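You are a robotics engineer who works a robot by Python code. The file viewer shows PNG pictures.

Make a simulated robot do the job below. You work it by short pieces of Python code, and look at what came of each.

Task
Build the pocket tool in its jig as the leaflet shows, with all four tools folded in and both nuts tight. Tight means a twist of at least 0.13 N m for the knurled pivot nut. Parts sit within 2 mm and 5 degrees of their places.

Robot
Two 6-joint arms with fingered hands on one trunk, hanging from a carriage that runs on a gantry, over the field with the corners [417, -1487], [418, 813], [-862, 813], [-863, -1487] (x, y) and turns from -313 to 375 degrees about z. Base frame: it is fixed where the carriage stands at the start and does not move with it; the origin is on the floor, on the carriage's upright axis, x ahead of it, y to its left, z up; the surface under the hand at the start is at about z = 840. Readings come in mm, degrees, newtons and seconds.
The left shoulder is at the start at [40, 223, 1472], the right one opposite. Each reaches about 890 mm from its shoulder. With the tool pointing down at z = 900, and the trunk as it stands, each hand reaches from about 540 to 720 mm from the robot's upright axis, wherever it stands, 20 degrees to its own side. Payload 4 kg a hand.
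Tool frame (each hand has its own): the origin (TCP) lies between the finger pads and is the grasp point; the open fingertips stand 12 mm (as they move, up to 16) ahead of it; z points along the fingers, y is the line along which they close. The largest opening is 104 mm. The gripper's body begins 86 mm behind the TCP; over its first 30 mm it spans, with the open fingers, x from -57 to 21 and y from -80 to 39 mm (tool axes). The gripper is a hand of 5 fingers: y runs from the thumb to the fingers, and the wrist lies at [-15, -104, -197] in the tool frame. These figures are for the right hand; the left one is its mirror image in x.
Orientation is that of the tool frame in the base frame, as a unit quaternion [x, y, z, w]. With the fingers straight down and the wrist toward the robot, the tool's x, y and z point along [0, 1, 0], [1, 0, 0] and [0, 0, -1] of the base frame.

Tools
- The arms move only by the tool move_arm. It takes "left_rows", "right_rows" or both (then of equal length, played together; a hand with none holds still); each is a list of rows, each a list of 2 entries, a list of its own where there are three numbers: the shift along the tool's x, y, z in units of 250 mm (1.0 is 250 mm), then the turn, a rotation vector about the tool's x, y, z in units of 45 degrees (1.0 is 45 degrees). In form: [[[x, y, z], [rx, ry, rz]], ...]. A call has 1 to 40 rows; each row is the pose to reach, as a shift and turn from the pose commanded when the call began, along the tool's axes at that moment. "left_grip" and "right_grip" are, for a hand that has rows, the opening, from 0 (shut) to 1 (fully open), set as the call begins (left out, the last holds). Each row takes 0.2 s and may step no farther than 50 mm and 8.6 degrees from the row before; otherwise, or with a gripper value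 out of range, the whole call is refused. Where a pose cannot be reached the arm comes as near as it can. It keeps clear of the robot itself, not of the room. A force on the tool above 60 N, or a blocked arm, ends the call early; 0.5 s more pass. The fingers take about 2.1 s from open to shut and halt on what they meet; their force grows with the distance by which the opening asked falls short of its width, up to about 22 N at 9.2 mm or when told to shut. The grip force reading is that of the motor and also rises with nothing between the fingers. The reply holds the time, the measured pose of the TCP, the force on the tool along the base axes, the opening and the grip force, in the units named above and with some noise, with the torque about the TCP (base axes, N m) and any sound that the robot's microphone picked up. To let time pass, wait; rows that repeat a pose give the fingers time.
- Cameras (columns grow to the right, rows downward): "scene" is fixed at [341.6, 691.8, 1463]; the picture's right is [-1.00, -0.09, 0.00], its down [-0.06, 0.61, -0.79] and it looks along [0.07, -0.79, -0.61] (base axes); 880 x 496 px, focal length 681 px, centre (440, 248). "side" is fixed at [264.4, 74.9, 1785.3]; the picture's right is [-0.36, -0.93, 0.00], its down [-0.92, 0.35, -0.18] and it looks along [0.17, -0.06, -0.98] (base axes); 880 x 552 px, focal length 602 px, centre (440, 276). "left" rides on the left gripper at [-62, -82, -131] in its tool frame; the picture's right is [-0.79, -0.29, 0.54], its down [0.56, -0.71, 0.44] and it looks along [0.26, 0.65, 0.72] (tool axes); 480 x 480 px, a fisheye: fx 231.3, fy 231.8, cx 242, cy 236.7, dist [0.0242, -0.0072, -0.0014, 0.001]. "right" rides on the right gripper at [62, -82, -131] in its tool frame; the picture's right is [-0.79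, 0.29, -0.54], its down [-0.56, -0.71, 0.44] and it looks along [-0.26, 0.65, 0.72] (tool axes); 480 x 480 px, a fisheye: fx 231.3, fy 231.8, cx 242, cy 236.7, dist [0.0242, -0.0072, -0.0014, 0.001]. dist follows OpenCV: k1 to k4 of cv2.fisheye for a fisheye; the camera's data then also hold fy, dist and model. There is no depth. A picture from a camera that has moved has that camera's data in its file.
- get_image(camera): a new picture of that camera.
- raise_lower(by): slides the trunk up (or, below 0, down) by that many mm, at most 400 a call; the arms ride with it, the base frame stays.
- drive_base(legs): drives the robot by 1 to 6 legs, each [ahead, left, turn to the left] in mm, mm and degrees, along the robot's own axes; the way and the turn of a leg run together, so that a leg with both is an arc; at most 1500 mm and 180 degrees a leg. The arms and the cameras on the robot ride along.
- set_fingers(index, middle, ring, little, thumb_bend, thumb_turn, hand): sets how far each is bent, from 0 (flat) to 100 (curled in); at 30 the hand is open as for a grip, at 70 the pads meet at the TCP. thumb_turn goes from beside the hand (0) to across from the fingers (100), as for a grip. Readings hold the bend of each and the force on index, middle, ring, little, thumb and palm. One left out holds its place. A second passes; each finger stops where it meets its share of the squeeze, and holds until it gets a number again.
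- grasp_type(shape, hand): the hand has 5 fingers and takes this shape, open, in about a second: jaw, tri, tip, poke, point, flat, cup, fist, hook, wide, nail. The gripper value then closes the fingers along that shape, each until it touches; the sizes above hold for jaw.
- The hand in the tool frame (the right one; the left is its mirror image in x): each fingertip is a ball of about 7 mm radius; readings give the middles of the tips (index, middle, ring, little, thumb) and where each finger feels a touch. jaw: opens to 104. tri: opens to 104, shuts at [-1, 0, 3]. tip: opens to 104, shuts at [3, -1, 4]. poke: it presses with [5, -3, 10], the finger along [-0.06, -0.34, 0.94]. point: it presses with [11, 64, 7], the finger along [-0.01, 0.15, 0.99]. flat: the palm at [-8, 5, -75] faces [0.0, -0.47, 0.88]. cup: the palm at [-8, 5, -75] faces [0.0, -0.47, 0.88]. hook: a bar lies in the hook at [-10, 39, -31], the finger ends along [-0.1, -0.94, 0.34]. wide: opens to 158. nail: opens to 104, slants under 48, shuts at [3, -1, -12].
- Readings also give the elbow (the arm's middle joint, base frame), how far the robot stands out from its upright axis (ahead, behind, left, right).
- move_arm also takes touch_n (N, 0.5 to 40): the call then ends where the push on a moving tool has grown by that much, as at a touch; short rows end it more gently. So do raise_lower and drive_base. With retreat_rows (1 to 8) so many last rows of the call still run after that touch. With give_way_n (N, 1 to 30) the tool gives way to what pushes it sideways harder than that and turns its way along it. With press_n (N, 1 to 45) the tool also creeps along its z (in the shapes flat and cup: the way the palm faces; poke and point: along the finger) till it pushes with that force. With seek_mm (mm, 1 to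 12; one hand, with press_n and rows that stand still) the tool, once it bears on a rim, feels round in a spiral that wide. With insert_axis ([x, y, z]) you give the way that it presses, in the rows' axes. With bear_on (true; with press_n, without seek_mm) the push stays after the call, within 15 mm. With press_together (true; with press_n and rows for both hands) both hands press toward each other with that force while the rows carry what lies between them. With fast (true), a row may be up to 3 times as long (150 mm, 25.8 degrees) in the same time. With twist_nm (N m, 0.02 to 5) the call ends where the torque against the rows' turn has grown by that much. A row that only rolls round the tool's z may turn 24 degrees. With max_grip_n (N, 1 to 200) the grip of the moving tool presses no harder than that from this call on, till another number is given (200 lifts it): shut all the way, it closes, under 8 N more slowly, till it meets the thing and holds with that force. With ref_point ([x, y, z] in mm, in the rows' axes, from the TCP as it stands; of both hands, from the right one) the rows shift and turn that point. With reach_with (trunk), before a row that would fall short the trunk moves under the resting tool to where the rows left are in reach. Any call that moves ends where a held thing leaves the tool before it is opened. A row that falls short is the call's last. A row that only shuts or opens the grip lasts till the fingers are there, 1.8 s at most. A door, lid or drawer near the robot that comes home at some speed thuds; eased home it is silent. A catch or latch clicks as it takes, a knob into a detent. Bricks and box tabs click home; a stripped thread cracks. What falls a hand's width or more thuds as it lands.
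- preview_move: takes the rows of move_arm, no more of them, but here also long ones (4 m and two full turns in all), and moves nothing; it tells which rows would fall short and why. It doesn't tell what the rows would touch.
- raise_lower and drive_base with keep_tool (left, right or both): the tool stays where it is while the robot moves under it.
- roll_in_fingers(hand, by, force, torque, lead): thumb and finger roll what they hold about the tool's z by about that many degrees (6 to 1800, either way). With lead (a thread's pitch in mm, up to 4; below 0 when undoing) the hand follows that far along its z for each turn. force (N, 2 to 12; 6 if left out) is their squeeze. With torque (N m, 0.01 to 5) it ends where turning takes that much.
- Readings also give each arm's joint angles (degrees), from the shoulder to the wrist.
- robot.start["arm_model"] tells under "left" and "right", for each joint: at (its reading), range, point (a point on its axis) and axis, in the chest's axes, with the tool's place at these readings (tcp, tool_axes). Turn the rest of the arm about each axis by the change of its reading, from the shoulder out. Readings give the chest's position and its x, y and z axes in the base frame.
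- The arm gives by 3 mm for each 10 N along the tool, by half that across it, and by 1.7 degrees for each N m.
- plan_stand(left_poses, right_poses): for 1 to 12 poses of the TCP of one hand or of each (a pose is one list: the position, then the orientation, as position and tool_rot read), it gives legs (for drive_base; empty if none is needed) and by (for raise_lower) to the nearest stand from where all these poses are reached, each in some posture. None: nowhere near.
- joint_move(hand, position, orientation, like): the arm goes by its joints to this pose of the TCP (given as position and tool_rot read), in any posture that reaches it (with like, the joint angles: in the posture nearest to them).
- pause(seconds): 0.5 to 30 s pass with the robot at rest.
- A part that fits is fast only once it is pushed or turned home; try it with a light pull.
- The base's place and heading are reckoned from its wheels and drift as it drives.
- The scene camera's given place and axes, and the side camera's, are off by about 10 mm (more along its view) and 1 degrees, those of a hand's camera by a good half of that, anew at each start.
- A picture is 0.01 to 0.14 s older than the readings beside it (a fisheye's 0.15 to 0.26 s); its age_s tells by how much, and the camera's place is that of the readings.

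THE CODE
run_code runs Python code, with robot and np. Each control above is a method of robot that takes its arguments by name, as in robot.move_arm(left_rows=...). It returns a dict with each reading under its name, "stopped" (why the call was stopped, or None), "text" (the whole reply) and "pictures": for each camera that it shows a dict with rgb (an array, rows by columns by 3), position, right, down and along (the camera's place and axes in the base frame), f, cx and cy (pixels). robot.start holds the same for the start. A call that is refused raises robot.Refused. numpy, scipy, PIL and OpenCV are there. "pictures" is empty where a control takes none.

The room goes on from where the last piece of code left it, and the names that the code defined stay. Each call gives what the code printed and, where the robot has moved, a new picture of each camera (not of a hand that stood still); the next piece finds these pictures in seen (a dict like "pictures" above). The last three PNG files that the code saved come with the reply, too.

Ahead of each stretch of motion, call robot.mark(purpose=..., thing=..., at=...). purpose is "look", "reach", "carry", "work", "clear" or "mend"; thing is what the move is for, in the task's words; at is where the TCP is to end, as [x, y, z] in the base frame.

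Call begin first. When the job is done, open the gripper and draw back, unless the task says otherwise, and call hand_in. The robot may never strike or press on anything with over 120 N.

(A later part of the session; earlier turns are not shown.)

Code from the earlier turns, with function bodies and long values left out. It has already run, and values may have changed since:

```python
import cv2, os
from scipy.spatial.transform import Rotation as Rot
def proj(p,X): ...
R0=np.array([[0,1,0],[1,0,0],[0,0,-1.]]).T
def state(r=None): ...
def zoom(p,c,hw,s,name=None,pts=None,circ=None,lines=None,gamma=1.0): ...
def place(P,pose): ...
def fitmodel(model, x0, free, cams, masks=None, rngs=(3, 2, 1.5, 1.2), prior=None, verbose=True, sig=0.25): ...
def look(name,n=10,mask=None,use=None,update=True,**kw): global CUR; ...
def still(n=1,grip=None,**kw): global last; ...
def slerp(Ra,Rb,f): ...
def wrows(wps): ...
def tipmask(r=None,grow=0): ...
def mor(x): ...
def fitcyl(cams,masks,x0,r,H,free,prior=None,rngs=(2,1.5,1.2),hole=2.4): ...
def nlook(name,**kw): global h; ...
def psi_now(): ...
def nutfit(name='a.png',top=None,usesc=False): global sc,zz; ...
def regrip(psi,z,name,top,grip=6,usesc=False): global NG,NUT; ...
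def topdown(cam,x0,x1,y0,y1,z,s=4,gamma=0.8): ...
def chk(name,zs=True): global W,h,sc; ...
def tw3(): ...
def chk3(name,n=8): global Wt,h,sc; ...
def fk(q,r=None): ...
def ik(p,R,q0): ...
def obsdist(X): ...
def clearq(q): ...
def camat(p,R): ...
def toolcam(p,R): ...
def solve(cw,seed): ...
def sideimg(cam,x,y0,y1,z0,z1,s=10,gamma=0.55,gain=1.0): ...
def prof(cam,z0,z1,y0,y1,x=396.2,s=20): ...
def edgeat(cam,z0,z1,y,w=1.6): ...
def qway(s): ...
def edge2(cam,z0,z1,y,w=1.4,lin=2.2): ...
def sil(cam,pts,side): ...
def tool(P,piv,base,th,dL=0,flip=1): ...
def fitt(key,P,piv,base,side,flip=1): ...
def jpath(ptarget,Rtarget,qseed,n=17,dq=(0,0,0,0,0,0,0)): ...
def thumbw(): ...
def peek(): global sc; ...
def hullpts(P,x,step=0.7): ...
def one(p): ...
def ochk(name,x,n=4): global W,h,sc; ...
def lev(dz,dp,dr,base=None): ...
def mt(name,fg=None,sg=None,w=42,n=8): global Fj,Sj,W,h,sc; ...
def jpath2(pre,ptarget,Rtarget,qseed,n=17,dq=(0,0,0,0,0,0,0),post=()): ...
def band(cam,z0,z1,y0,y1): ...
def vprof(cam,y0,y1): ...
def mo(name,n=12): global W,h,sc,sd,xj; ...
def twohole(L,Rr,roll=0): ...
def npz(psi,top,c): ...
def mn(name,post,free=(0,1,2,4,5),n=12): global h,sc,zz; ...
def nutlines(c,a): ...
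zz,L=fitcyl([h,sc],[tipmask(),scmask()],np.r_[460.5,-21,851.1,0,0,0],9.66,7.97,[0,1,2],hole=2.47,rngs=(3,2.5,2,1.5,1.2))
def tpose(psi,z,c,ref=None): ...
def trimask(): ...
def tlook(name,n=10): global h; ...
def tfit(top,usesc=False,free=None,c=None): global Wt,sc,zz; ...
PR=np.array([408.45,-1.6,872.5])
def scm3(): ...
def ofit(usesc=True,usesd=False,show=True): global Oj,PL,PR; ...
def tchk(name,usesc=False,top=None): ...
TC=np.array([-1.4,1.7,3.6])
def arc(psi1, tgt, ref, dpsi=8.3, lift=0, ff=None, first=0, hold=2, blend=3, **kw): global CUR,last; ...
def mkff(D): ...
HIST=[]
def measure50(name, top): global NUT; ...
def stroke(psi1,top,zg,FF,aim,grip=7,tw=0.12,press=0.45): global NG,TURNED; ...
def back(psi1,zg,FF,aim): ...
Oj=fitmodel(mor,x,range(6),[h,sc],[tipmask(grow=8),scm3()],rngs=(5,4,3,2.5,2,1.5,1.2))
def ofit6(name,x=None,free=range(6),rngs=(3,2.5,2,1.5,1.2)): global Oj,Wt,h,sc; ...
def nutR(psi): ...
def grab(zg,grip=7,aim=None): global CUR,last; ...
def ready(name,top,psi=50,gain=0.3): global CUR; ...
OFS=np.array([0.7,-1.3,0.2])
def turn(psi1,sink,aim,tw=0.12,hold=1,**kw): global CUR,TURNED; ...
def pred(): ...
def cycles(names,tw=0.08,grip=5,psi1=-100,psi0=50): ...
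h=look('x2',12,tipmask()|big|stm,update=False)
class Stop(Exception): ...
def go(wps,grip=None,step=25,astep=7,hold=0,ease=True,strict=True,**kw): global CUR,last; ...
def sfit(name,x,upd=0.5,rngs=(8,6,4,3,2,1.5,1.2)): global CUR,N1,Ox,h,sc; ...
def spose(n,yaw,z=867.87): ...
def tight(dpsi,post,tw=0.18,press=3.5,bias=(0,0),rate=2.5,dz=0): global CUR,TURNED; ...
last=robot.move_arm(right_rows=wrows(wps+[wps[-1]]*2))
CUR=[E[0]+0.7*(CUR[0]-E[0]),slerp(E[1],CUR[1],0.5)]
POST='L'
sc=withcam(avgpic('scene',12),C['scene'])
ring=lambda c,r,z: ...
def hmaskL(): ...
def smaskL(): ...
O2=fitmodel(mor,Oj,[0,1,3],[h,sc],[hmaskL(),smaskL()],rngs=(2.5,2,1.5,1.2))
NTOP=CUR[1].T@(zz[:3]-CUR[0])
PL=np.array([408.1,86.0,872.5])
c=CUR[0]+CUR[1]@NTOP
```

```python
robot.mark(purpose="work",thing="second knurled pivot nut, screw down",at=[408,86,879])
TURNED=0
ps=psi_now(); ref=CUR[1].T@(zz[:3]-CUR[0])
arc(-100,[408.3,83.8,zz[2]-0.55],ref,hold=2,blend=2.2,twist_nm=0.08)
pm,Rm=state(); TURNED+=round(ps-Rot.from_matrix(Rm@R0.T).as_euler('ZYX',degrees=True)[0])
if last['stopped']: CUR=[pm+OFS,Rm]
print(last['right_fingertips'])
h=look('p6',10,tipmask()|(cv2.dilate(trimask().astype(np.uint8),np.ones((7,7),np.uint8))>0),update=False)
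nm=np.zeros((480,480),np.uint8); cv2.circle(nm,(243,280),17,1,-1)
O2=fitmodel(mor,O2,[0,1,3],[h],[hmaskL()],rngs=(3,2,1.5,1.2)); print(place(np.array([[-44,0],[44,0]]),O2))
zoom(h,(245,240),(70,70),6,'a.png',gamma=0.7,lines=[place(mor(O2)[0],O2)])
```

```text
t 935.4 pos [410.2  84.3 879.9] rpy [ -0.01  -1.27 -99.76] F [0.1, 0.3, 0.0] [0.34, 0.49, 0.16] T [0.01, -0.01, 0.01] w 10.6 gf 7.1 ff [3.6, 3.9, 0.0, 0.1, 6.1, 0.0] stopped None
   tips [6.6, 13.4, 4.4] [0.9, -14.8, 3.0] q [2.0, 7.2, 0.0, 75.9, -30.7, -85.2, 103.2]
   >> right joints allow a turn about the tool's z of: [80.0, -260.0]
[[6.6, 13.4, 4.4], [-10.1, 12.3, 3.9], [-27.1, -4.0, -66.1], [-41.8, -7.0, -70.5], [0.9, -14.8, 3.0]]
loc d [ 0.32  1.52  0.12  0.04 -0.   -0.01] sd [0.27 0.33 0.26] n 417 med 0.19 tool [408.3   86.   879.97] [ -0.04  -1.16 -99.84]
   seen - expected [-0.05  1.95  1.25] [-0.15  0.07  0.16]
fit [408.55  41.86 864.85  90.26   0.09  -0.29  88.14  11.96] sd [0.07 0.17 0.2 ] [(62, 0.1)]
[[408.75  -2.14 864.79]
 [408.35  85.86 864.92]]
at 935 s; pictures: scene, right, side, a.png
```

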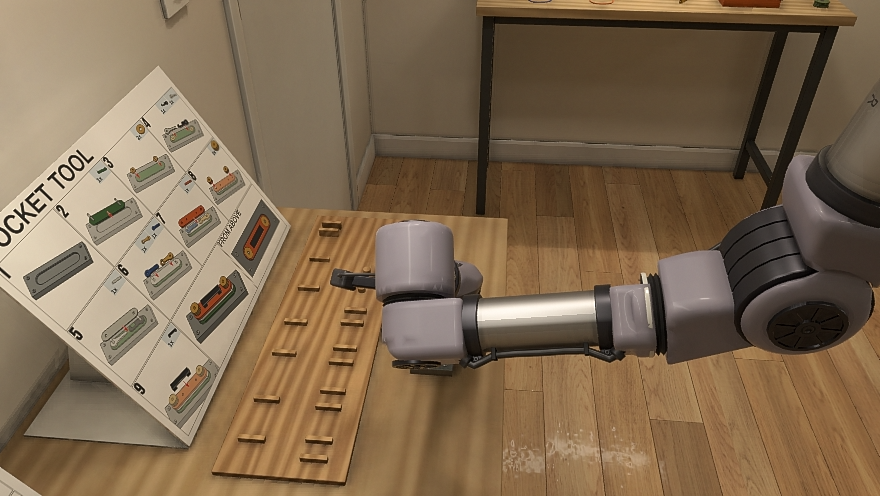

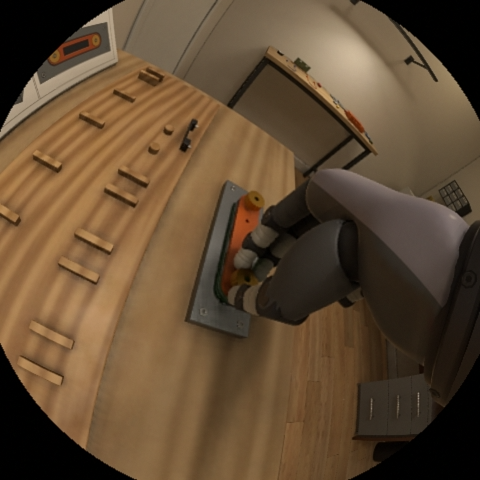

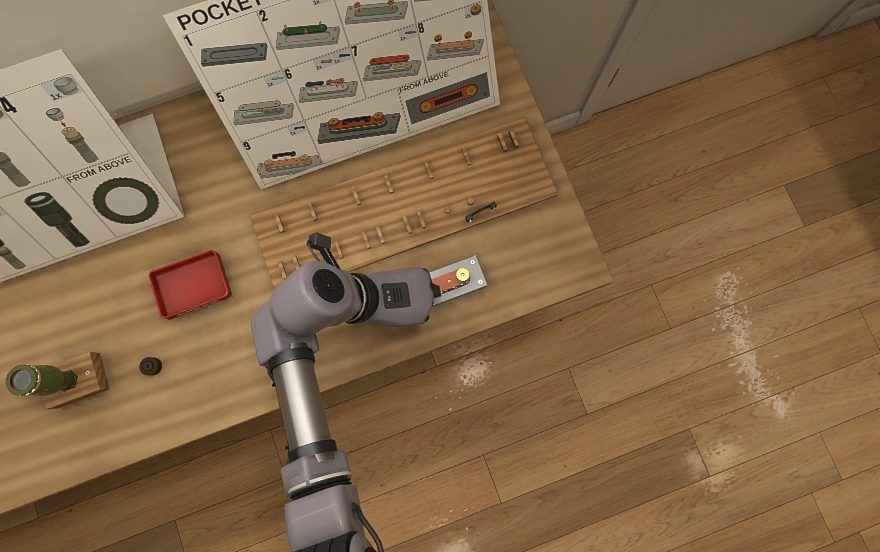

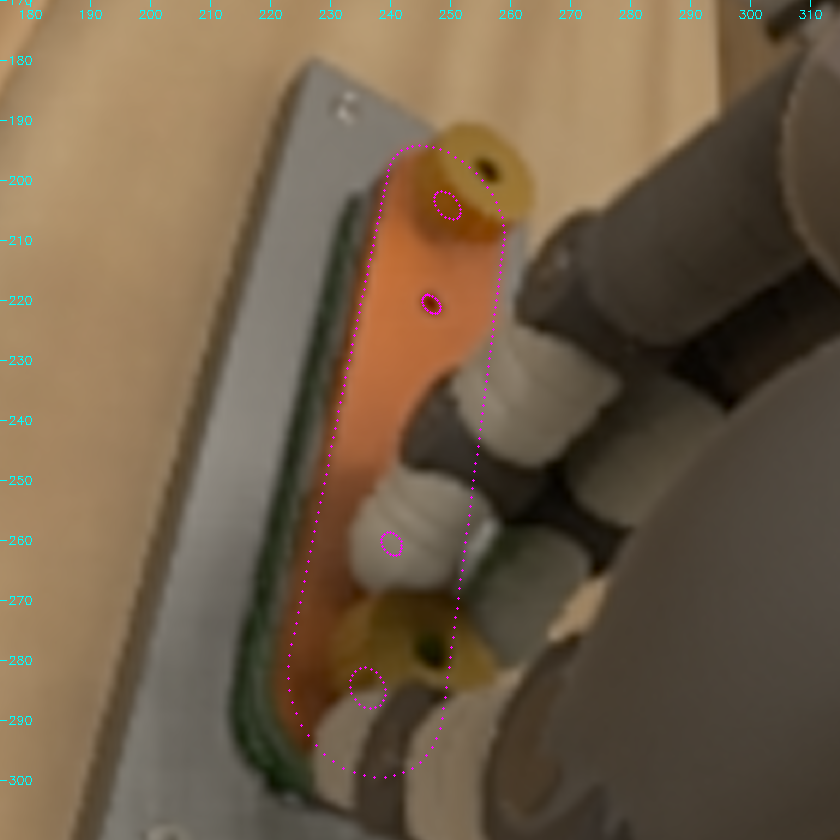

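```python
ERRL=[]
def measureL(name,top,gain=0.4):
    global Oj,PL,PR,CUR
    E=[CUR[0].copy(),CUR[1].copy()]
    tlook(name); c=CUR[0]+CUR[1]@TC; ERRL.append((round(psi_now()),CUR[0]-E[0]))
    Oj[2]=864.95; Oj[4]=Oj[5]=0
    nm=np.zeros((480,480),np.uint8); u=proj(h,np.r_[PL[:2],top-3]); cv2.circle(nm,(int(u[0]),int(u[1])),16,1,-1)
    u=proj(h,np.r_[place(np.array([[-44,0]]),Oj)[0][:2],872.]); cv2.circle(nm,(int(u[0]),int(u[1])),16,1,-1)
    m=tipmask()|trimask()|(nm>0)
    Oj=fitmodel(mor,Oj,[0,1,3],[h],[m],rngs=(2.5,2,1.5,1.2),prior={0:2,1:2,3:2}); a=place(np.array([[-44,0],[44,0]]),Oj)
    PR=np.r_[a[0,:2],872.5]; PL=np.r_[a[1,:2],872.5]
    tfit(top,c=PL); v=h['position']-zz[:3]; v=v/v[2]; d=PL[:2]-zz[:2]; dz=float(d@v[:2]/(v[:2]@v[:2]))
    HIST.append((POST,TURNED,round(top+dz,2))); print('   centre',c,'post',PL[:2],'far',PR[:2],'nut top ~',round(top+dz,2),'after',TURNED)
    zoom(h,(245,310),(75,85),5,'b.png',gamma=0.7,lines=[place(mor(Oj)[0],Oj)])
    CUR=[E[0]+gain*(CUR[0]-E[0]),slerp(E[1],CUR[1],gain)]
    ok=abs(Oj[0]-408.06)<1.6 and abs(Oj[1]-42.3)<1.9 and abs(Oj[3]-90)<1.8 and np.linalg.norm(zz[:2]-PL[:2])<2
    return ok,top+dz
Oj=O2.copy()
pv=robot.preview_move(right_rows=wrows([tpose(ps,880,PL) for ps in (-60,-20,20,60,90,100)])); print(pv['text'][:300])
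arc(90,[408.3,85.9,878.4],TC,lift=2.0,first=1,right_grip=30/104); assert not last['stopped']
print(measureL('q1',879.2))
```

```text
right hand would fall short: row 5, 6 (row 5: joint 6 at its end (1 is at the shoulder); short by 2.0 mm and 86.0 degrees; another posture of the arm reaches the last pose; with reach_with the robot looks for a place from which the rows are in reach)
right fingertips at the last pose, as now bent (b
t 942.0 pos [407.5  87.  883.1] rpy [-0.11 -1.15 89.89] F [0.1, 0.5, 0.5] [-0.37, 0.31, -0.05] T [0.02, 0.0, -0.01] w 28.1 gf 0.1 ff [0.0, 0.0, 0.0, 0.0, 0.1, 0.0] stopped None
   tips [8.6, 21.6, 3.9] [-0.9, -23.2, 3.7] q [11.4, 33.2, 0.0, 64.2, 69.8, -90.5, -107.8]
   >> right joints allow a turn about the tool's z of: [270.0, -60.0]
loc d [ 1.03  2.07  0.72 -0.06  0.04 -0.05] sd [0.3  0.33 0.24] n 300 med 0.13 tool [407.73  84.55 882.04] [-0.14 -1.05 89.88]
   seen - expected [0.83 0.41 0.07] [ 0.05 -0.14 -0.12]
fit [408.15  41.33 864.95  90.02   0.     0.    88.14  11.96] sd [0.04 0.1  0.1 ] [(110, 0.2)]
cyl [407.52  84.79 879.2    0.     0.     0.     9.66   7.97   2.47] sd [0.06 0.06] [(115, 0.16)]
   tips-nut [[-8.3, 22.4, -0.7], [10.5, 22.9, -1.5], [1.1, -22.4, -1.3]] nut in tool [0.22 0.19 2.84]
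   centre [409.14  86.31 878.47] post [408.13  85.33] far [408.17  -2.67] nut top ~ 878.23 after 100
(np.True_, 878.2334971826808)
at 942 s; pictures: scene, right, side, a.png, b.png
```

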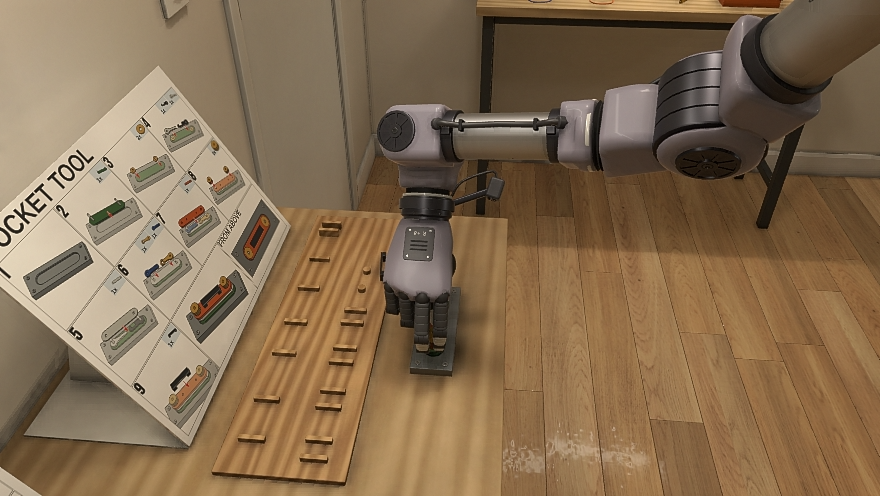

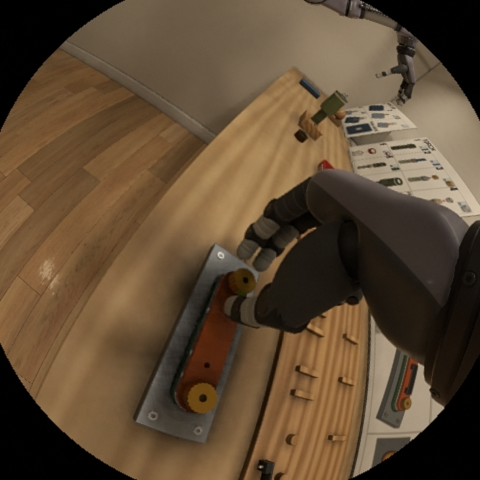

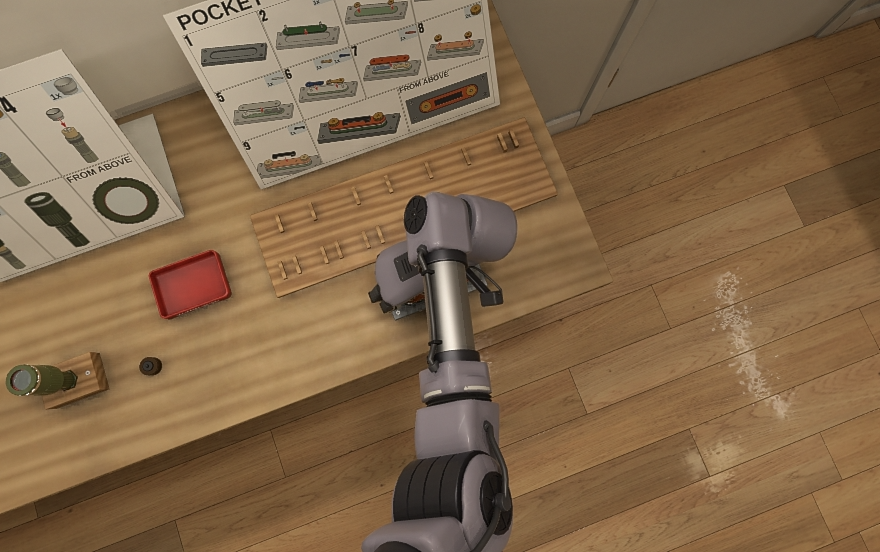

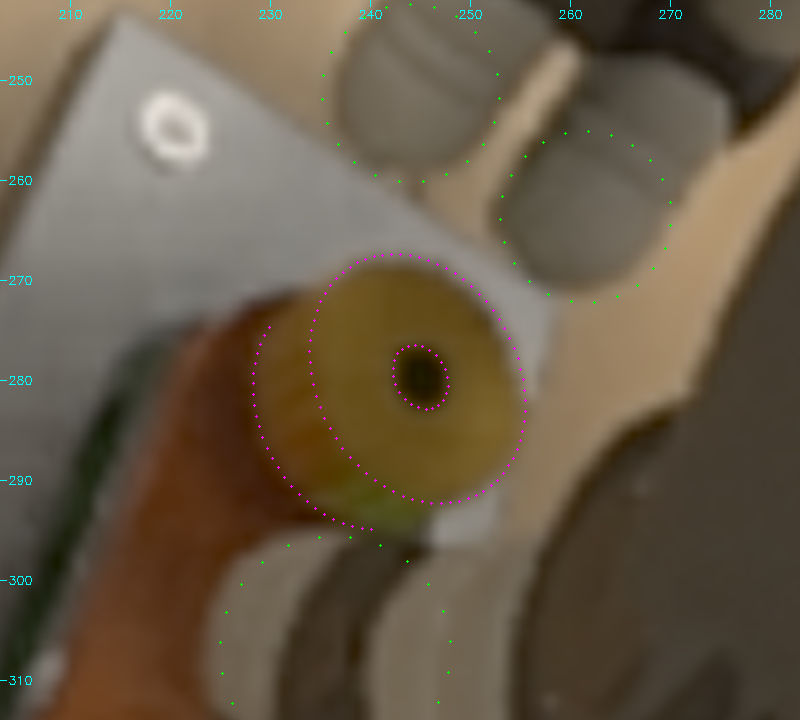

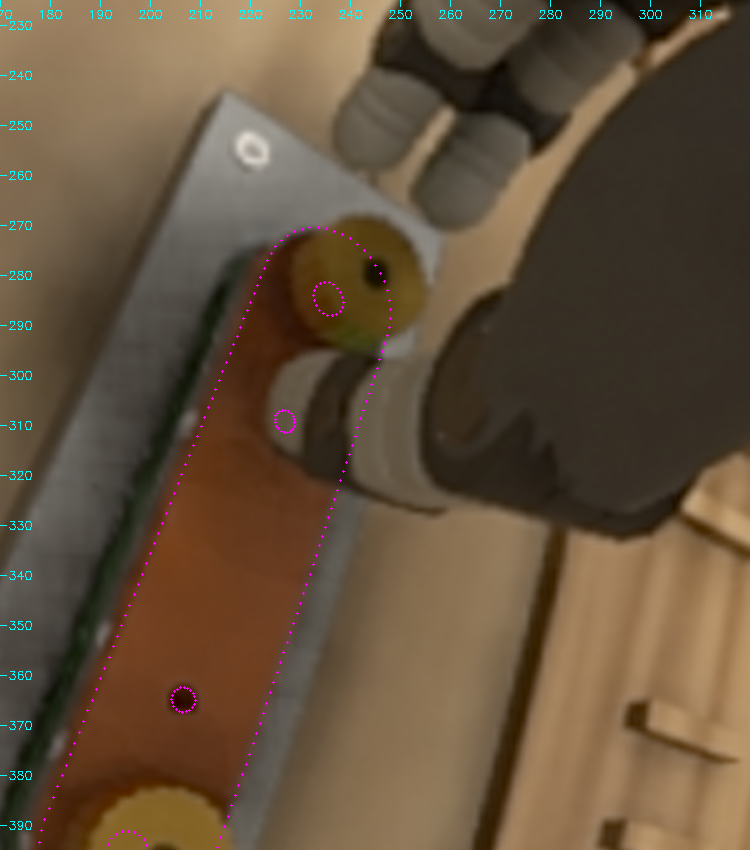

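```python
FFL={90:[0.6,0.3,0],0:[0,0,0],-50:[0,1.3,0.5],-100:[0,1.9,1.0]}
CUR[0]=CUR[0]+np.array([0.27,0.14,0])
def top2():
    # nut 2's height from nut 1 (seated, 875.8) and the posts' spacing
    m=np.zeros((480,480),bool)
    z1,_=fitcyl([h],[trimask()],np.r_[PR[:2],875.8,0,0,0],9.66,7.97,[0,1],hole=2.47,rngs=(2.5,2,1.5,1.2))
    P2=z1[:2]+88.0*np.array([np.cos(np.radians(Oj[3])),np.sin(np.radians(Oj[3]))])
    v=h['position']-zz[:3]; v=v/v[2]; d=P2-zz[:2]; t=zz[2]+float(d@v[:2]/(v[:2]@v[:2])); print('   via nut 1: post',P2,'top',round(t,2)); return t
top2()
def predL(): return 879.35-TURNED/360*0.78
AIML=[408.1,85.1]
def strokeL(psi1=-100,grip=5,tw=0.08,sink=0.9,zmin=876.3):
    t0=predL()
    grab(max(t0-0.7,zmin),grip=grip,aim=[PL[0],PL[1]+0.1])
    ff=last['right_finger forces']
    if last['stopped'] or min(ff[0],ff[1],ff[4])<0.5: print('HALT grip'); return False
    if turn(psi1,sink,AIML,tw=tw,hold=2,blend=3,ff=mkff(FFL)): return False
    if abs(last['right_grip_width']-12.5)>3: print('HALT width'); return False
    return True
def readyL(name,psi=90,zmin=876.3):
    t0=predL()
    arc(psi,[PL[0],PL[1]+0.1,max(t0-0.7,zmin)],TC,lift=2.0,ff=mkff(FFL),first=1,right_grip=30/104)
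    if last['stopped']: return False
    ok,t=measureL(name,t0); t2=top2(); print('   pred',round(t0,2)); return ok and abs(t2-t0)<1.3
if strokeL(): readyL('q2')
```

```text
cyl [408.14  -2.8  875.8    0.     0.     0.     9.66   7.97   2.47] sd [0.04 0.04] [(116, 0.13)]
   via nut 1: post [408.11  85.2 ] top 878.38
t 943.3 pos [405.9  84.5 883.2] rpy [-0.23 -1.03 89.77] F [-0.4, 0.0, 0.3] [0.08, 0.45, 0.58] T [0.01, 0.02, 0.03] w 10.8 gf 3.7 ff [1.4, 3.2, 0.0, 0.0, 4.3, 0.1] stopped None
   tips [7.3, 13.0, 3.9] [0.0, -15.0, 2.8] q [11.3, 33.4, 0.0, 64.3, 69.9, -90.4, -107.7]
   >> right joints allow a turn about the tool's z of: [270.0, -60.0]
   tips [-9.8, 14.2, 3.8] touch [[3.0, 8.1, 4.4], [-7.0, 10.6, 3.3], None, None, [-1.2, -8.4, 4.1]]
t 948.6 pos [410.5  86.5 881.8] rpy [  -0.01   -1.15 -100.21] F [-0.7, 1.4, 3.1] [-0.07, 1.03, 2.58] T [-0.01, 0.01, 0.03] w 10.0 gf 5.3 ff [3.1, 3.7, 0.1, 0.0, 6.2, 0.0] stopped None
   tips [7.3, 13.0, 3.9] [-1.3, -14.3, 3.3] q [2.2, 7.3, 0.0, 76.0, -30.4, -85.5, 103.4]
   >> right joints allow a turn about the tool's z of: [80.0, -260.0]
   measured centre [409.51  83.7  878.44] wanted [408.1   85.1  877.53] turned 290
t 955.3 pos [406.2  85.5 881.3] rpy [-0.12 -0.92 90.23] F [-0.5, -1.3, -0.8] [-0.09, 0.39, 0.01] T [0.02, 0.0, 0.02] w 32.1 gf 0.0 ff [0.0, 0.0, 0.0, 0.0, 0.0, 0.0] stopped None
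   tips [6.8, 22.2, 3.4] [-0.6, -23.4, 3.4] q [11.6, 33.1, 0.0, 64.0, 69.4, -90.7, -108.1]
   >> right joints allow a turn about the tool's z of: [270.0, -60.0]
loc d [ 0.04  0.95  0.56 -0.06 -0.01 -0.15] sd [0.32 0.34 0.24] n 300 med 0.13 tool [407.3   84.33 881.76] [-0.02 -0.91 89.98]
   seen - expected [0.56 0.67 0.17] [-0.09 -0.02 -0.02]
fit [408.04  41.3  864.95  89.68   0.     0.    88.14  11.96] sd [0.04 0.09 0.1 ] [(108, 0.2)]
cyl [407.66  84.87 878.72   0.     0.     0.     9.66   7.97   2.47] sd [0.06 0.06] [(115, 0.21)]
   tips-nut [[-7.1, 22.7, 0.0], [10.0, 22.5, -0.4], [0.2, -22.9, -0.7]] nut in tool [-0.36  0.49  3.05]
   centre [408.7   86.09 878.19] post [408.29  85.3 ] far [407.8   -2.69] nut top ~ 877.85 after 290
cyl [407.79  -2.7  875.8    0.     0.     0.     9.66   7.97   2.47] sd [0.04 0.04] [(115, 0.12)]
   via nut 1: post [408.28  85.3 ] top 877.86
   pred 878.72
at 955 s; pictures: scene, right, side, a.png, b.png
```

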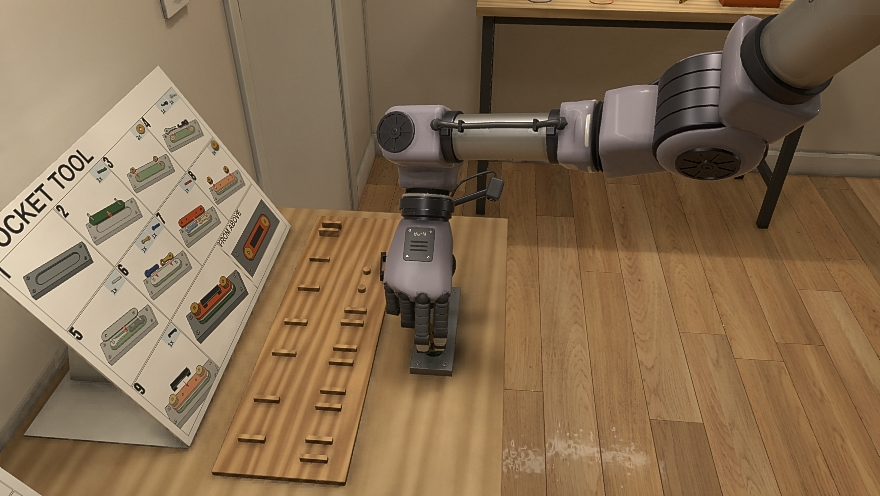

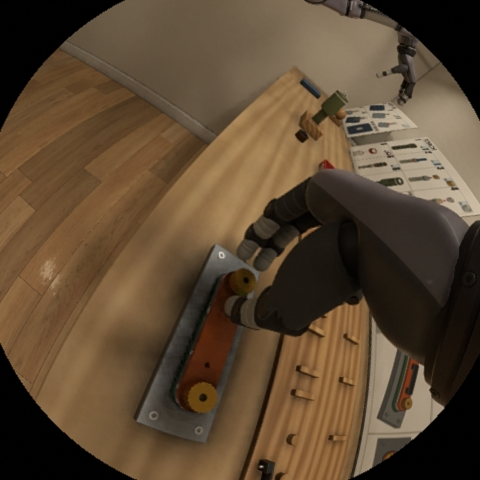

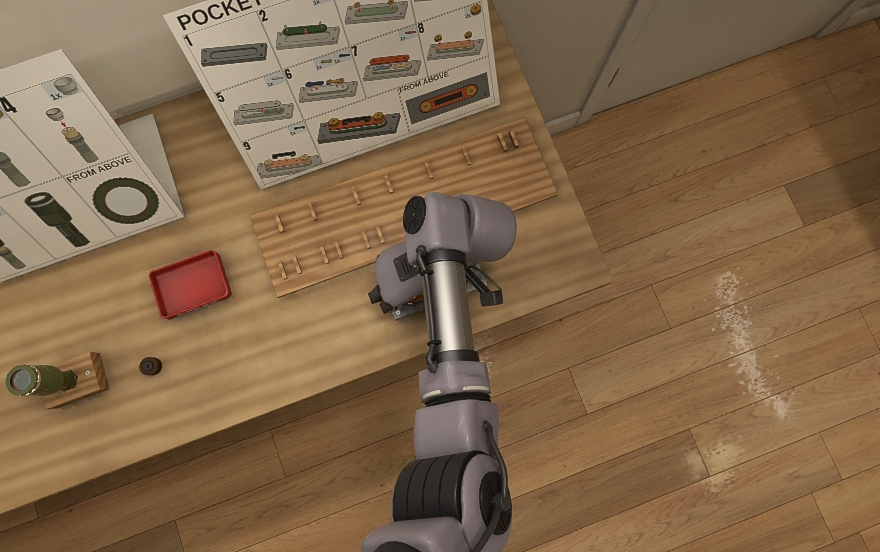

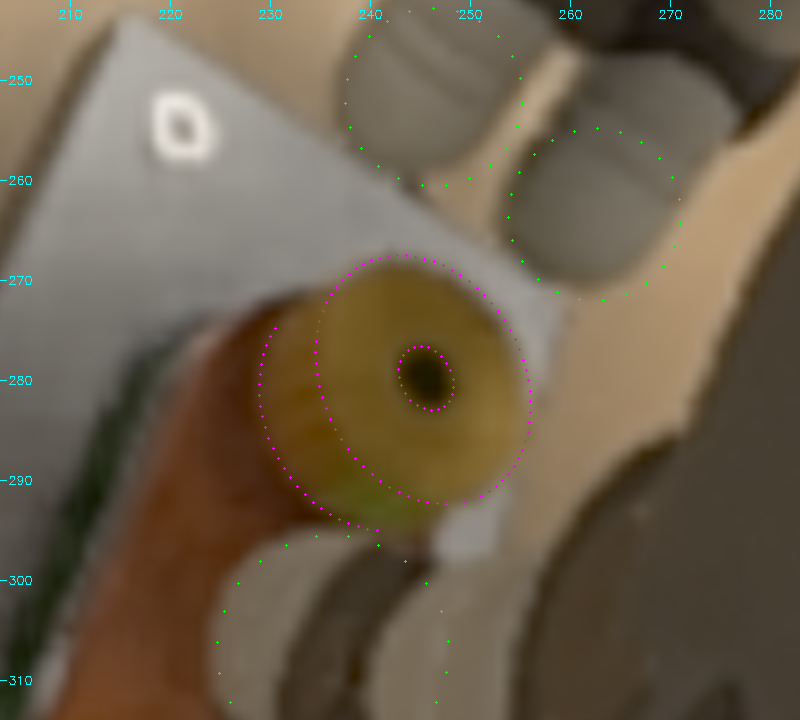

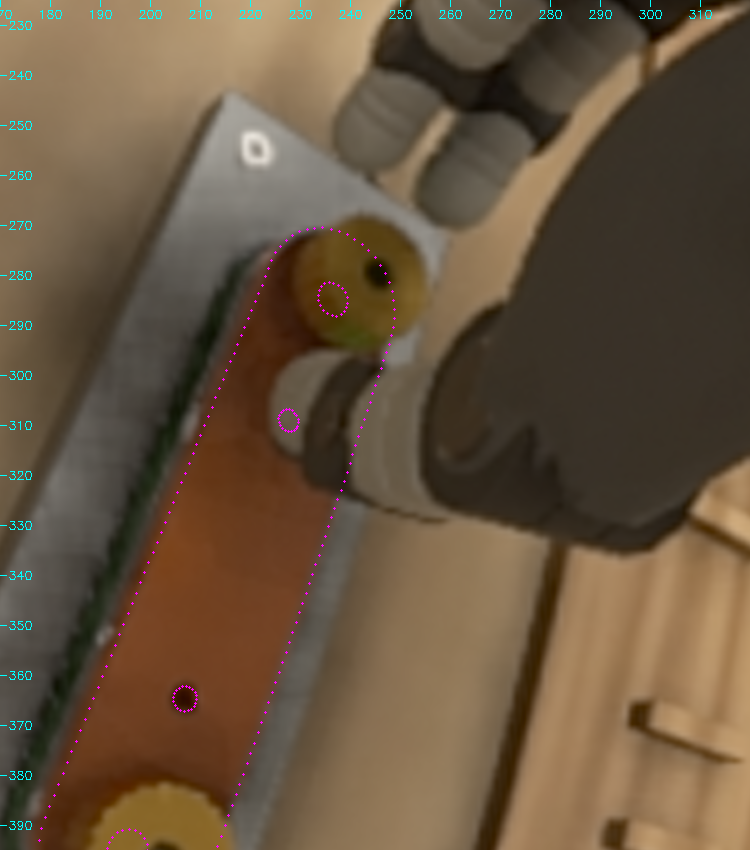

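```python
def predL(): return 878.5-TURNED/360*0.8
for nm_ in ('q3','q4','q5'):
    if not strokeL(sink=0.8): break
    if not readyL(nm_): print('HALT'); break
```

```text
t 956.6 pos [406.4  86.2 882.3] rpy [-0.11 -1.03 90.  ] F [-0.1, 2.1, 0.2] [-0.01, 0.92, 0.28] T [0.01, 0.04, 0.02] w 14.3 gf 4.5 ff [1.0, 1.0, 0.0, 0.1, 0.3, 0.0] stopped None
   tips [7.1, 14.4, 3.8] [0.2, -16.3, 2.2] q [11.9, 33.0, 0.0, 63.3, 69.4, -90.6, -108.4]
   >> right joints allow a turn about the tool's z of: [270.0, -60.0]
   tips [-10.5, 14.9, 4.0] touch [[2.8, 8.9, 4.1], [-7.3, 8.7, 3.8], None, None, None]
HALT grip
at 957 s; pictures: scene, right, side
```

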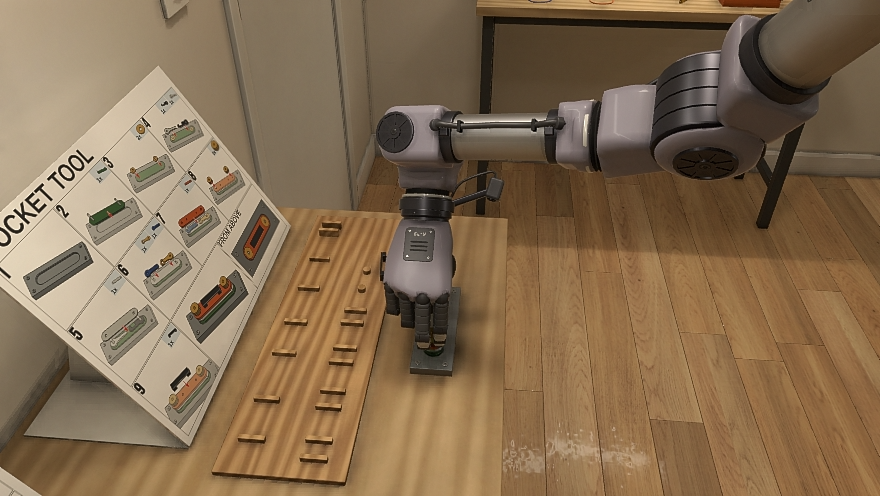

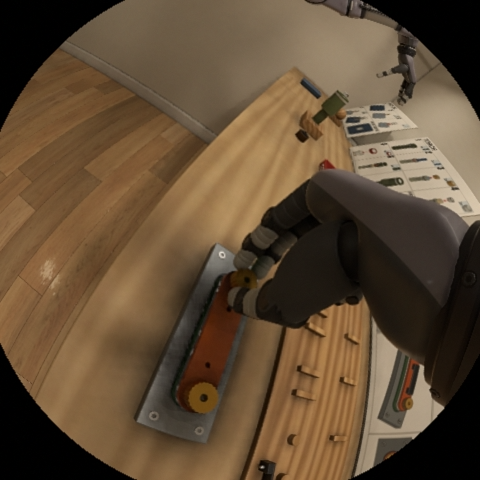

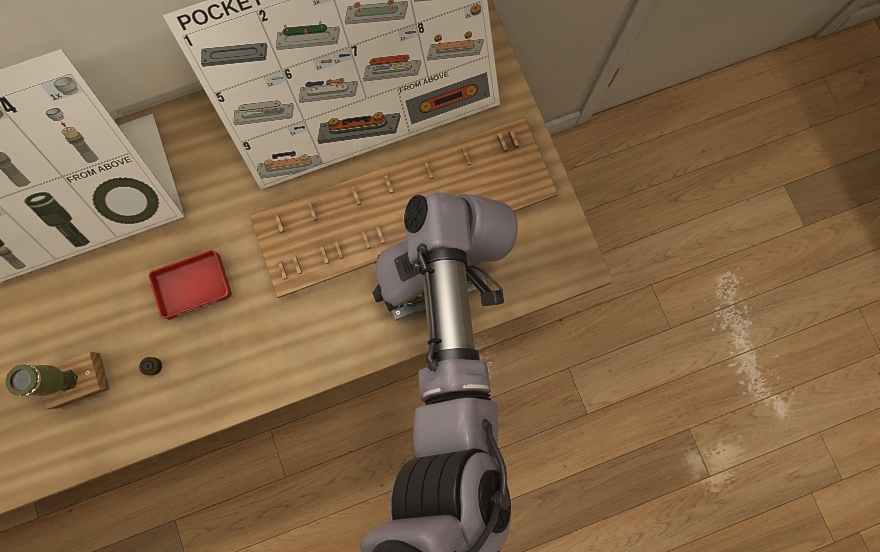

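```python
def gripok():
    ff=last['right_finger forces']; return min(ff[0],ff[1])>0.6 and ff[4]>1.8
def strokeL(psi1=-100,grip=5,tw=0.08,sink=0.8,zmin=876.3,regrab=True):
    t0=predL()
    if regrab: grab(max(t0-0.7,zmin),grip=grip,aim=[PL[0],PL[1]+0.1])
    if not last['stopped'] and not gripok(): still(1)
    if last['stopped'] or not gripok(): print('HALT grip'); return False
    if turn(psi1,sink,AIML,tw=tw,hold=2,blend=3,ff=mkff(FFL)): return False
    if abs(last['right_grip_width']-12.5)>3: print('HALT width'); return False
    return True
for i,nm_ in enumerate(('q3','q4','q5')):
    if not strokeL(regrab=i>0): break
    if not readyL(nm_): print('HALT'); break
```

```text
t 957.3 pos [406.4  86.6 882.2] rpy [-0.12 -1.15 90.12] F [-0.5, 2.1, 0.1] [-0.27, 2.38, 0.13] T [0.05, 0.0, 0.03] w 12.1 gf 4.6 ff [2.6, 2.8, 0.1, 0.0, 2.9, 0.0] stopped None
   tips [6.7, 12.8, 4.1] [-0.3, -15.2, 3.0] q [11.9, 33.0, 0.0, 63.3, 69.4, -90.6, -108.4]
   >> right joints allow a turn about the tool's z of: [270.0, -60.0]
   touch [[2.9, 8.3, 4.0], [-7.2, 9.3, 4.4], None, None, [-0.9, -9.1, 2.3]]
t 962.9 pos [409.6  85.5 879.9] rpy [ -0.04  -0.92 -99.76] F [-0.2, 0.2, 2.8] [-0.46, 0.58, 2.32] T [-0.05, 0.0, 0.0] w 13.9 gf 4.9 ff [2.9, 2.5, 0.1, 0.0, 4.2, 0.0] stopped None
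   tips [6.0, 11.5, 3.4] [-0.1, -16.3, 3.4] q [2.2, 7.4, 0.0, 75.7, -30.2, -85.0, 103.2]
   >> right joints allow a turn about the tool's z of: [80.0, -260.0]
   measured centre [408.62  82.71 876.53] wanted [408.1   85.1  876.36] turned 480
t 969.5 pos [406.4  84.9 881.2] rpy [-0.12 -1.26 90.12] F [-0.3, -0.8, 0.2] [-0.39, -0.2, -0.65] T [0.01, 0.02, 0.0] w 30.6 gf 0.0 ff [0.0, 0.0, 0.0, 0.0, 0.1, 0.0] stopped None
   tips [7.4, 21.8, 4.2] [0.1, -23.4, 3.3] q [12.1, 33.1, 0.0, 62.9, 69.6, -90.8, -108.7]
   >> right joints allow a turn about the tool's z of: [270.0, -60.0]
loc d [-0.38  0.3   0.27 -0.04 -0.05 -0.19] sd [0.32 0.33 0.26] n 296 med 0.18 tool [408.16  83.61 880.55] [-0.04 -1.19 90.05]
   seen - expected [ 1.27 -0.03  0.25] [ 0.19 -0.04  0.05]
fit [407.57  42.19 864.95  89.48   0.     0.    88.14  11.96] sd [0.04 0.1  0.1 ] [(102, 0.17)]
cyl [407.68  85.98 877.43   0.     0.     0.     9.66   7.97   2.47] sd [0.06 0.06] [(117, 0.16)]
   tips-nut [[-6.9, 20.5, -0.6], [9.9, 19.1, 1.2], [0.4, -24.7, -0.6]] nut in tool [0.48 2.31 3.16]
   centre [409.56  85.39 876.99] post [407.97  86.19] far [407.17  -1.8 ] nut top ~ 877.03 after 480
cyl [407.33  -1.94 875.8    0.     0.     0.     9.66   7.97   2.47] sd [0.04 0.04] [(108, 0.11)]
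   via nut 1: post [408.13  86.05] top 877.06
   pred 877.43
t 970.8 pos [405.5  86.  881. ] rpy [-0.11 -1.26 90.  ] F [-0.3, 0.4, 0.2] [0.01, 0.41, 0.36] T [0.03, 0.03, 0.0] w 13.2 gf 2.9 ff [0.8, 1.9, 0.1, 0.0, 2.9, 0.0] stopped None
   tips [7.2, 12.9, 4.3] [0.6, -14.7, 2.8] q [11.8, 33.0, 0.0, 63.2, 69.6, -90.6, -108.5]
   >> right joints allow a turn about the tool's z of: [270.0, -60.0]
   tips [-9.4, 14.0, 3.8] touch [[3.0, 8.0, 4.5], [-6.9, 8.9, 4.9], None, None, [-1.4, -8.5, 2.2]]
t 976.1 pos [407.7  86.  879.7] rpy [ -0.02  -1.15 -99.76] F [0.4, 1.3, 1.6] [-0.4, 1.09, 1.72] T [0.0, -0.03, 0.05] w 14.7 gf 4.9 ff [3.0, 2.7, 0.0, 0.0, 4.8, 0.0] stopped None
   tips [6.7, 12.5, 2.7] [-0.3, -13.7, 3.0] q [2.0, 7.3, 0.0, 75.8, -30.4, -85.0, 103.2]
   >> right joints allow a turn about the tool's z of: [80.0, -260.0]
   measured centre [406.72  83.19 876.34] wanted [408.1   85.1  875.93] turned 670
t 982.9 pos [403.7  86.5 882.4] rpy [ 0.   -1.03 90.  ] F [-0.6, 0.5, -0.6] [-0.34, 0.18, -0.25] T [0.01, -0.03, -0.01] w 30.8 gf 0.1 ff [0.1, 0.1, 0.1, 0.0, 0.0, 0.0] stopped None
   tips [7.1, 22.8, 4.9] [0.1, -23.4, 3.0] q [11.4, 33.1, 0.0, 63.8, 69.5, -90.5, -108.1]
   >> right joints allow a turn about the tool's z of: [270.0, -60.0]
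loc d [-0.12  0.71 -1.41 -0.01 -0.08 -0.15] sd [0.34 0.34 0.25] n 297 med 0.13 tool [405.66  84.46 881.02] [-0.03 -1.01 89.94]
   seen - expected [-0.91 -0.06  1.14] [ 0.01 -0.03 -0.06]
fit [407.75  41.   864.95  90.1    0.     0.    88.14  11.96] sd [0.04 0.1  0.09] [(110, 0.16)]
cyl [407.54  85.16 877.01   0.     0.     0.     9.66   7.97   2.47] sd [0.06 0.06] [(111, 0.16)]
   tips-nut [[-9.0, 23.2, -0.5], [7.6, 22.4, 1.1], [-2.0, -23.0, 0.6]] nut in tool [-1.88  0.63  4.02]
   centre [407.06  86.23 877.45] post [407.67  85.  ] far [407.83  -3.  ] nut top ~ 877.07 after 670
cyl [407.75  -2.94 875.8    0.     0.     0.     9.66   7.97   2.47] sd [0.04 0.04] [(119, 0.14)]
   via nut 1: post [407.59  85.06] top 877.07
   pred 877.01
t 984.1 pos [405.5  83.8 880.5] rpy [ 0.   -1.03 89.89] F [-0.9, 0.1, 0.0] [-0.01, 0.05, 0.44] T [-0.01, 0.01, 0.0] w 14.2 gf 3.2 ff [1.0, 0.9, 0.0, 0.0, 1.4, 0.0] stopped None
   tips [6.3, 13.2, 3.9] [-0.5, -14.4, 3.4] q [11.5, 33.2, 0.0, 63.7, 69.5, -90.5, -108.2]
   >> right joints allow a turn about the tool's z of: [270.0, -60.0]
   tips [-9.8, 14.8, 3.9] touch [[3.0, 7.9, 4.2], [-7.9, 9.1, 4.6], None, None, [-0.8, -8.4, 3.1]]
t 984.8 pos [405.5  83.5 880.3] rpy [ 0.   -1.03 89.89] F [-0.8, -0.1, -0.4] [-0.13, -0.01, -0.19] T [0.0, 0.02, 0.03] w 14.9 gf 3.0 ff [1.2, 2.0, 0.1, 0.0, 2.7, 0.0] stopped None
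   tips [7.1, 12.2, 3.0] [0.0, -13.6, 2.9] q [11.5, 33.1, 0.0, 63.6, 69.5, -90.5, -108.2]
   >> right joints allow a turn about the tool's z of: [270.0, -60.0]
   touch [[3.1, 8.1, 2.7], [-7.5, 10.8, 4.7], None, None, [-1.0, -8.2, 3.3]]
t 990.2 pos [409.9  86.4 878.9] rpy [  -0.01   -1.15 -100.21] F [-0.2, 0.3, 2.6] [0.19, 0.61, 2.76] T [-0.04, -0.02, 0.0] w 13.5 gf 4.8 ff [2.9, 3.0, 0.0, 0.0, 4.7, 0.1] stopped None
   tips [8.2, 12.6, 3.7] [-0.7, -13.3, 3.3] q [2.3, 7.2, 0.0, 75.3, -30.6, -85.2, 103.5]
   >> right joints allow a turn about the tool's z of: [80.0, -260.0]
   measured centre [408.91  83.6  875.54] wanted [408.1   85.1  875.51] turned 860
t 996.9 pos [404.3  84.5 879.8] rpy [-0.   -0.92 90.46] F [0.3, 0.0, -0.6] [-0.42, -0.21, 0.22] T [-0.02, -0.03, -0.04] w 30.4 gf 0.1 ff [0.1, 0.0, 0.1, 0.0, 0.0, 0.0] stopped None
   tips [6.5, 22.6, 3.7] [0.0, -23.3, 3.2] q [12.0, 32.9, 0.0, 63.0, 69.0, -90.8, -108.7]
   >> right joints allow a turn about the tool's z of: [270.0, -60.0]
loc d [ 0.45  1.21  0.7  -0.03 -0.06 -0.17] sd [0.31 0.33 0.25] n 290 med 0.14 tool [406.37  83.66 878.85] [ 0.15 -0.82 90.14]
   seen - expected [ 0.09  0.32 -1.02] [-0.18  0.15  0.15]
fit [407.7   41.17 864.95  90.21   0.     0.    88.14  11.96] sd [0.04 0.08 0.09] [(103, 0.12)]
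cyl [407.31  85.48 876.59   0.     0.     0.     9.66   7.97   2.47] sd [0.07 0.06] [(114, 0.24)]
   tips-nut [[-7.5, 21.8, -1.1], [9.6, 20.6, -0.5], [-0.9, -24.1, -1.3]] nut in tool [-0.96  1.79  2.29]
   centre [407.75  85.41 875.28] post [407.54  85.17] far [407.86  -2.83] nut top ~ 876.73 after 860
cyl [407.88  -2.68 875.8    0.     0.     0.     9.66   7.97   2.47] sd [0.04 0.04] [(109, 0.15)]
   via nut 1: post [407.57  85.32] top 876.56
   pred 876.59
at 997 s; pictures: scene, right, side, a.png, b.png
```

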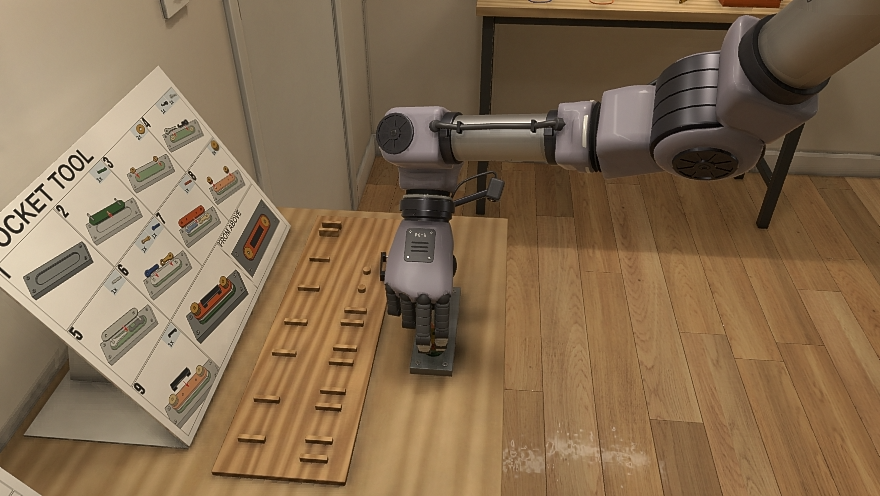

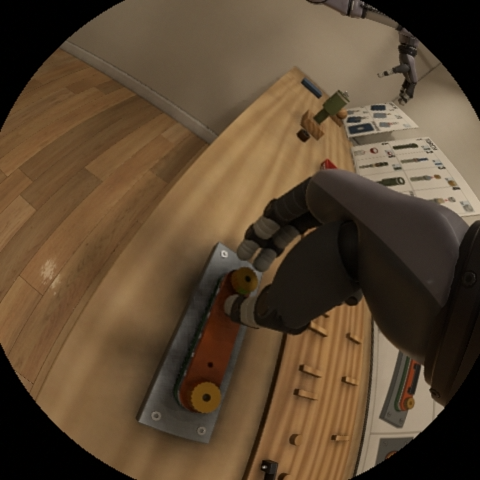

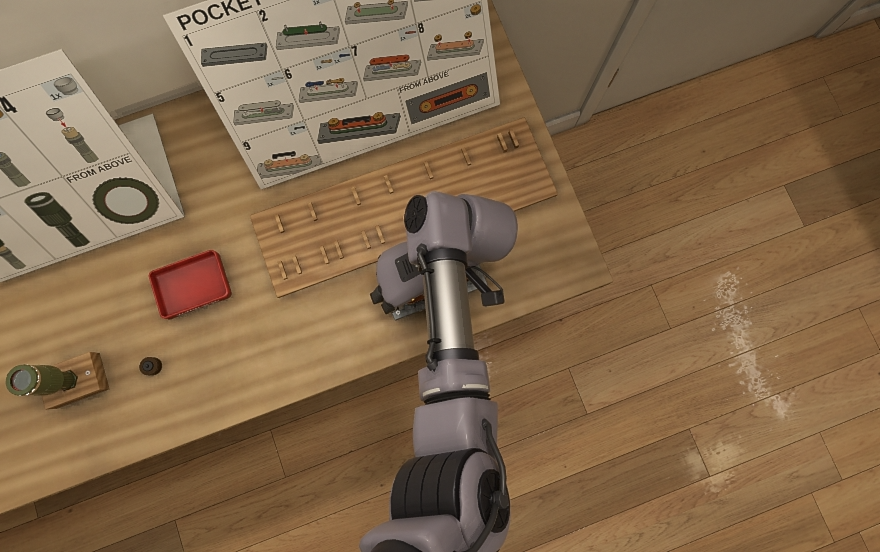

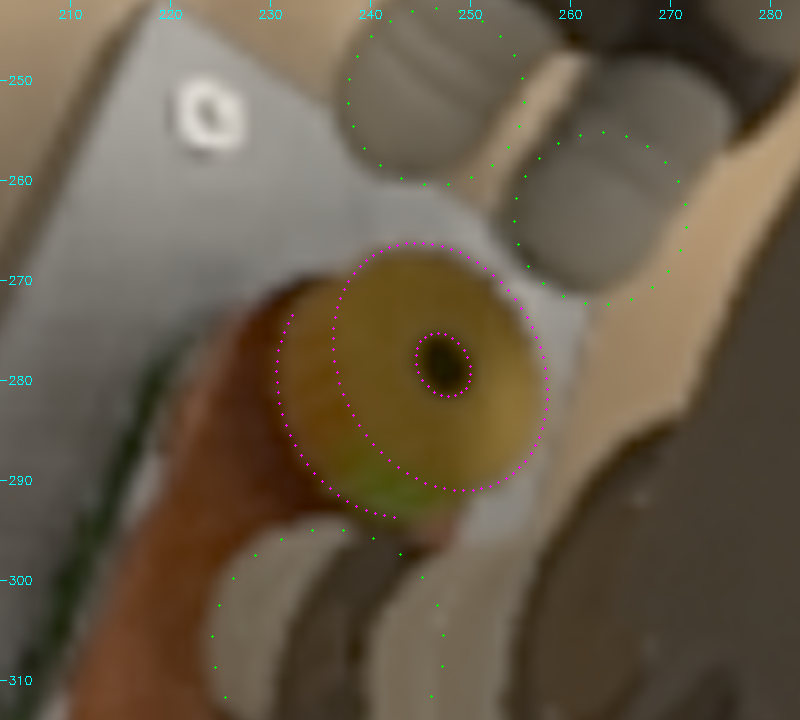

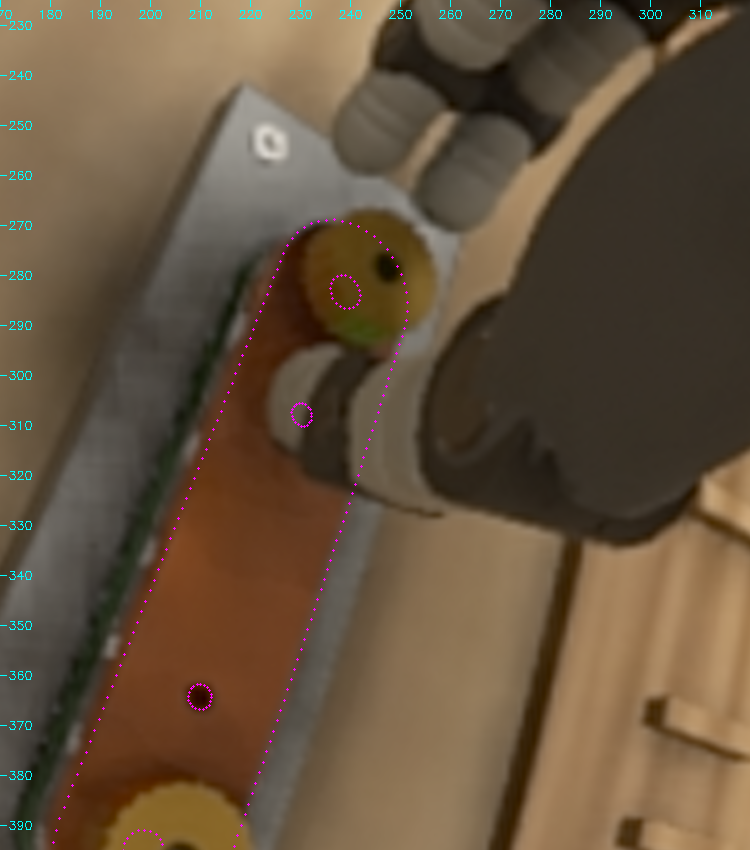

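```python
AIML=[407.6,84.9]
if strokeL(tw=0.06,grip=6,sink=0.8,zmin=876.2): readyL('q6',zmin=876.4)
```

```text
t 998.2 pos [404.6  84.9 879.8] rpy [ 0.11 -0.8  90.23] F [-0.1, 0.4, 0.9] [0.19, 0.69, 0.33] T [0.01, 0.0, 0.0] w 14.4 gf 4.4 ff [0.8, 2.9, 0.0, 0.1, 2.7, 0.0] stopped None
   tips [6.3, 14.3, 3.4] [-0.4, -14.3, 3.5] q [12.0, 32.9, 0.0, 63.1, 69.0, -90.8, -108.5]
   >> right joints allow a turn about the tool's z of: [270.0, -60.0]
   tips [-10.1, 14.2, 3.8] touch [[3.5, 8.3, 3.9], [-7.5, 9.7, 4.0], None, None, [-0.7, -8.6, 2.7]]
t 1003.6 pos [408.9  86.  879.6] rpy [  -0.26   -0.94 -100.21] F [0.8, 2.4, 1.2] [0.34, 3.18, 1.1] T [-0.01, 0.01, 0.02] w 14.6 gf 5.6 ff [2.4, 2.7, 0.1, 0.0, 5.9, 0.0] stopped None
   tips [6.8, 13.1, 3.5] [-1.6, -15.1, 3.1] q [2.3, 7.4, 0.0, 75.4, -30.1, -85.3, 103.5]
   >> right joints allow a turn about the tool's z of: [80.0, -260.0]
   measured centre [407.89  83.22 876.23] wanted [407.6  84.9 875.4] turned 1050
t 1010.2 pos [403.6  83.6 879.1] rpy [-0.11 -1.03 90.  ] F [0.3, -0.5, -0.9] [-0.16, -0.3, -0.1] T [0.0, 0.0, 0.0] w 31.8 gf 0.0 ff [0.1, 0.0, 0.0, 0.1, 0.1, 0.0] stopped None
   tips [6.8, 21.8, 2.6] [-0.1, -22.9, 3.1] q [11.5, 33.2, 0.0, 63.5, 69.7, -90.5, -108.4]
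   >> right joints allow a turn about the tool's z of: [270.0, -60.0]
loc d [ 0.62  1.4  -0.01 -0.04  0.05 -0.  ] sd [0.3  0.33 0.23] n 297 med 0.13 tool [406.18  83.64 880.48] [-0.04 -0.96 89.98]
   seen - expected [0.04 0.13 0.51] [-0.04 -0.04 -0.02]
fit [407.81  41.22 864.95  90.15   0.     0.    88.14  11.96] sd [0.04 0.09 0.1 ] [(106, 0.16)]
cyl [407.6   85.45 876.17   0.     0.     0.     9.66   7.97   2.47] sd [0.06 0.06] [(112, 0.18)]
   tips-nut [[-8.2, 21.0, 2.1], [8.7, 21.6, 1.5], [-1.3, -23.7, 0.8]] nut in tool [-1.41  1.74  4.34]
   centre [407.59  85.4  876.91] post [407.7   85.22] far [407.93  -2.78] nut top ~ 876.32 after 1050
cyl [407.89  -2.87 875.8    0.     0.     0.     9.66   7.97   2.47] sd [0.04 0.04] [(108, 0.11)]
   via nut 1: post [407.66  85.12] top 876.44
   pred 876.17
at 1010 s; pictures: scene, side, a.png, b.png
```

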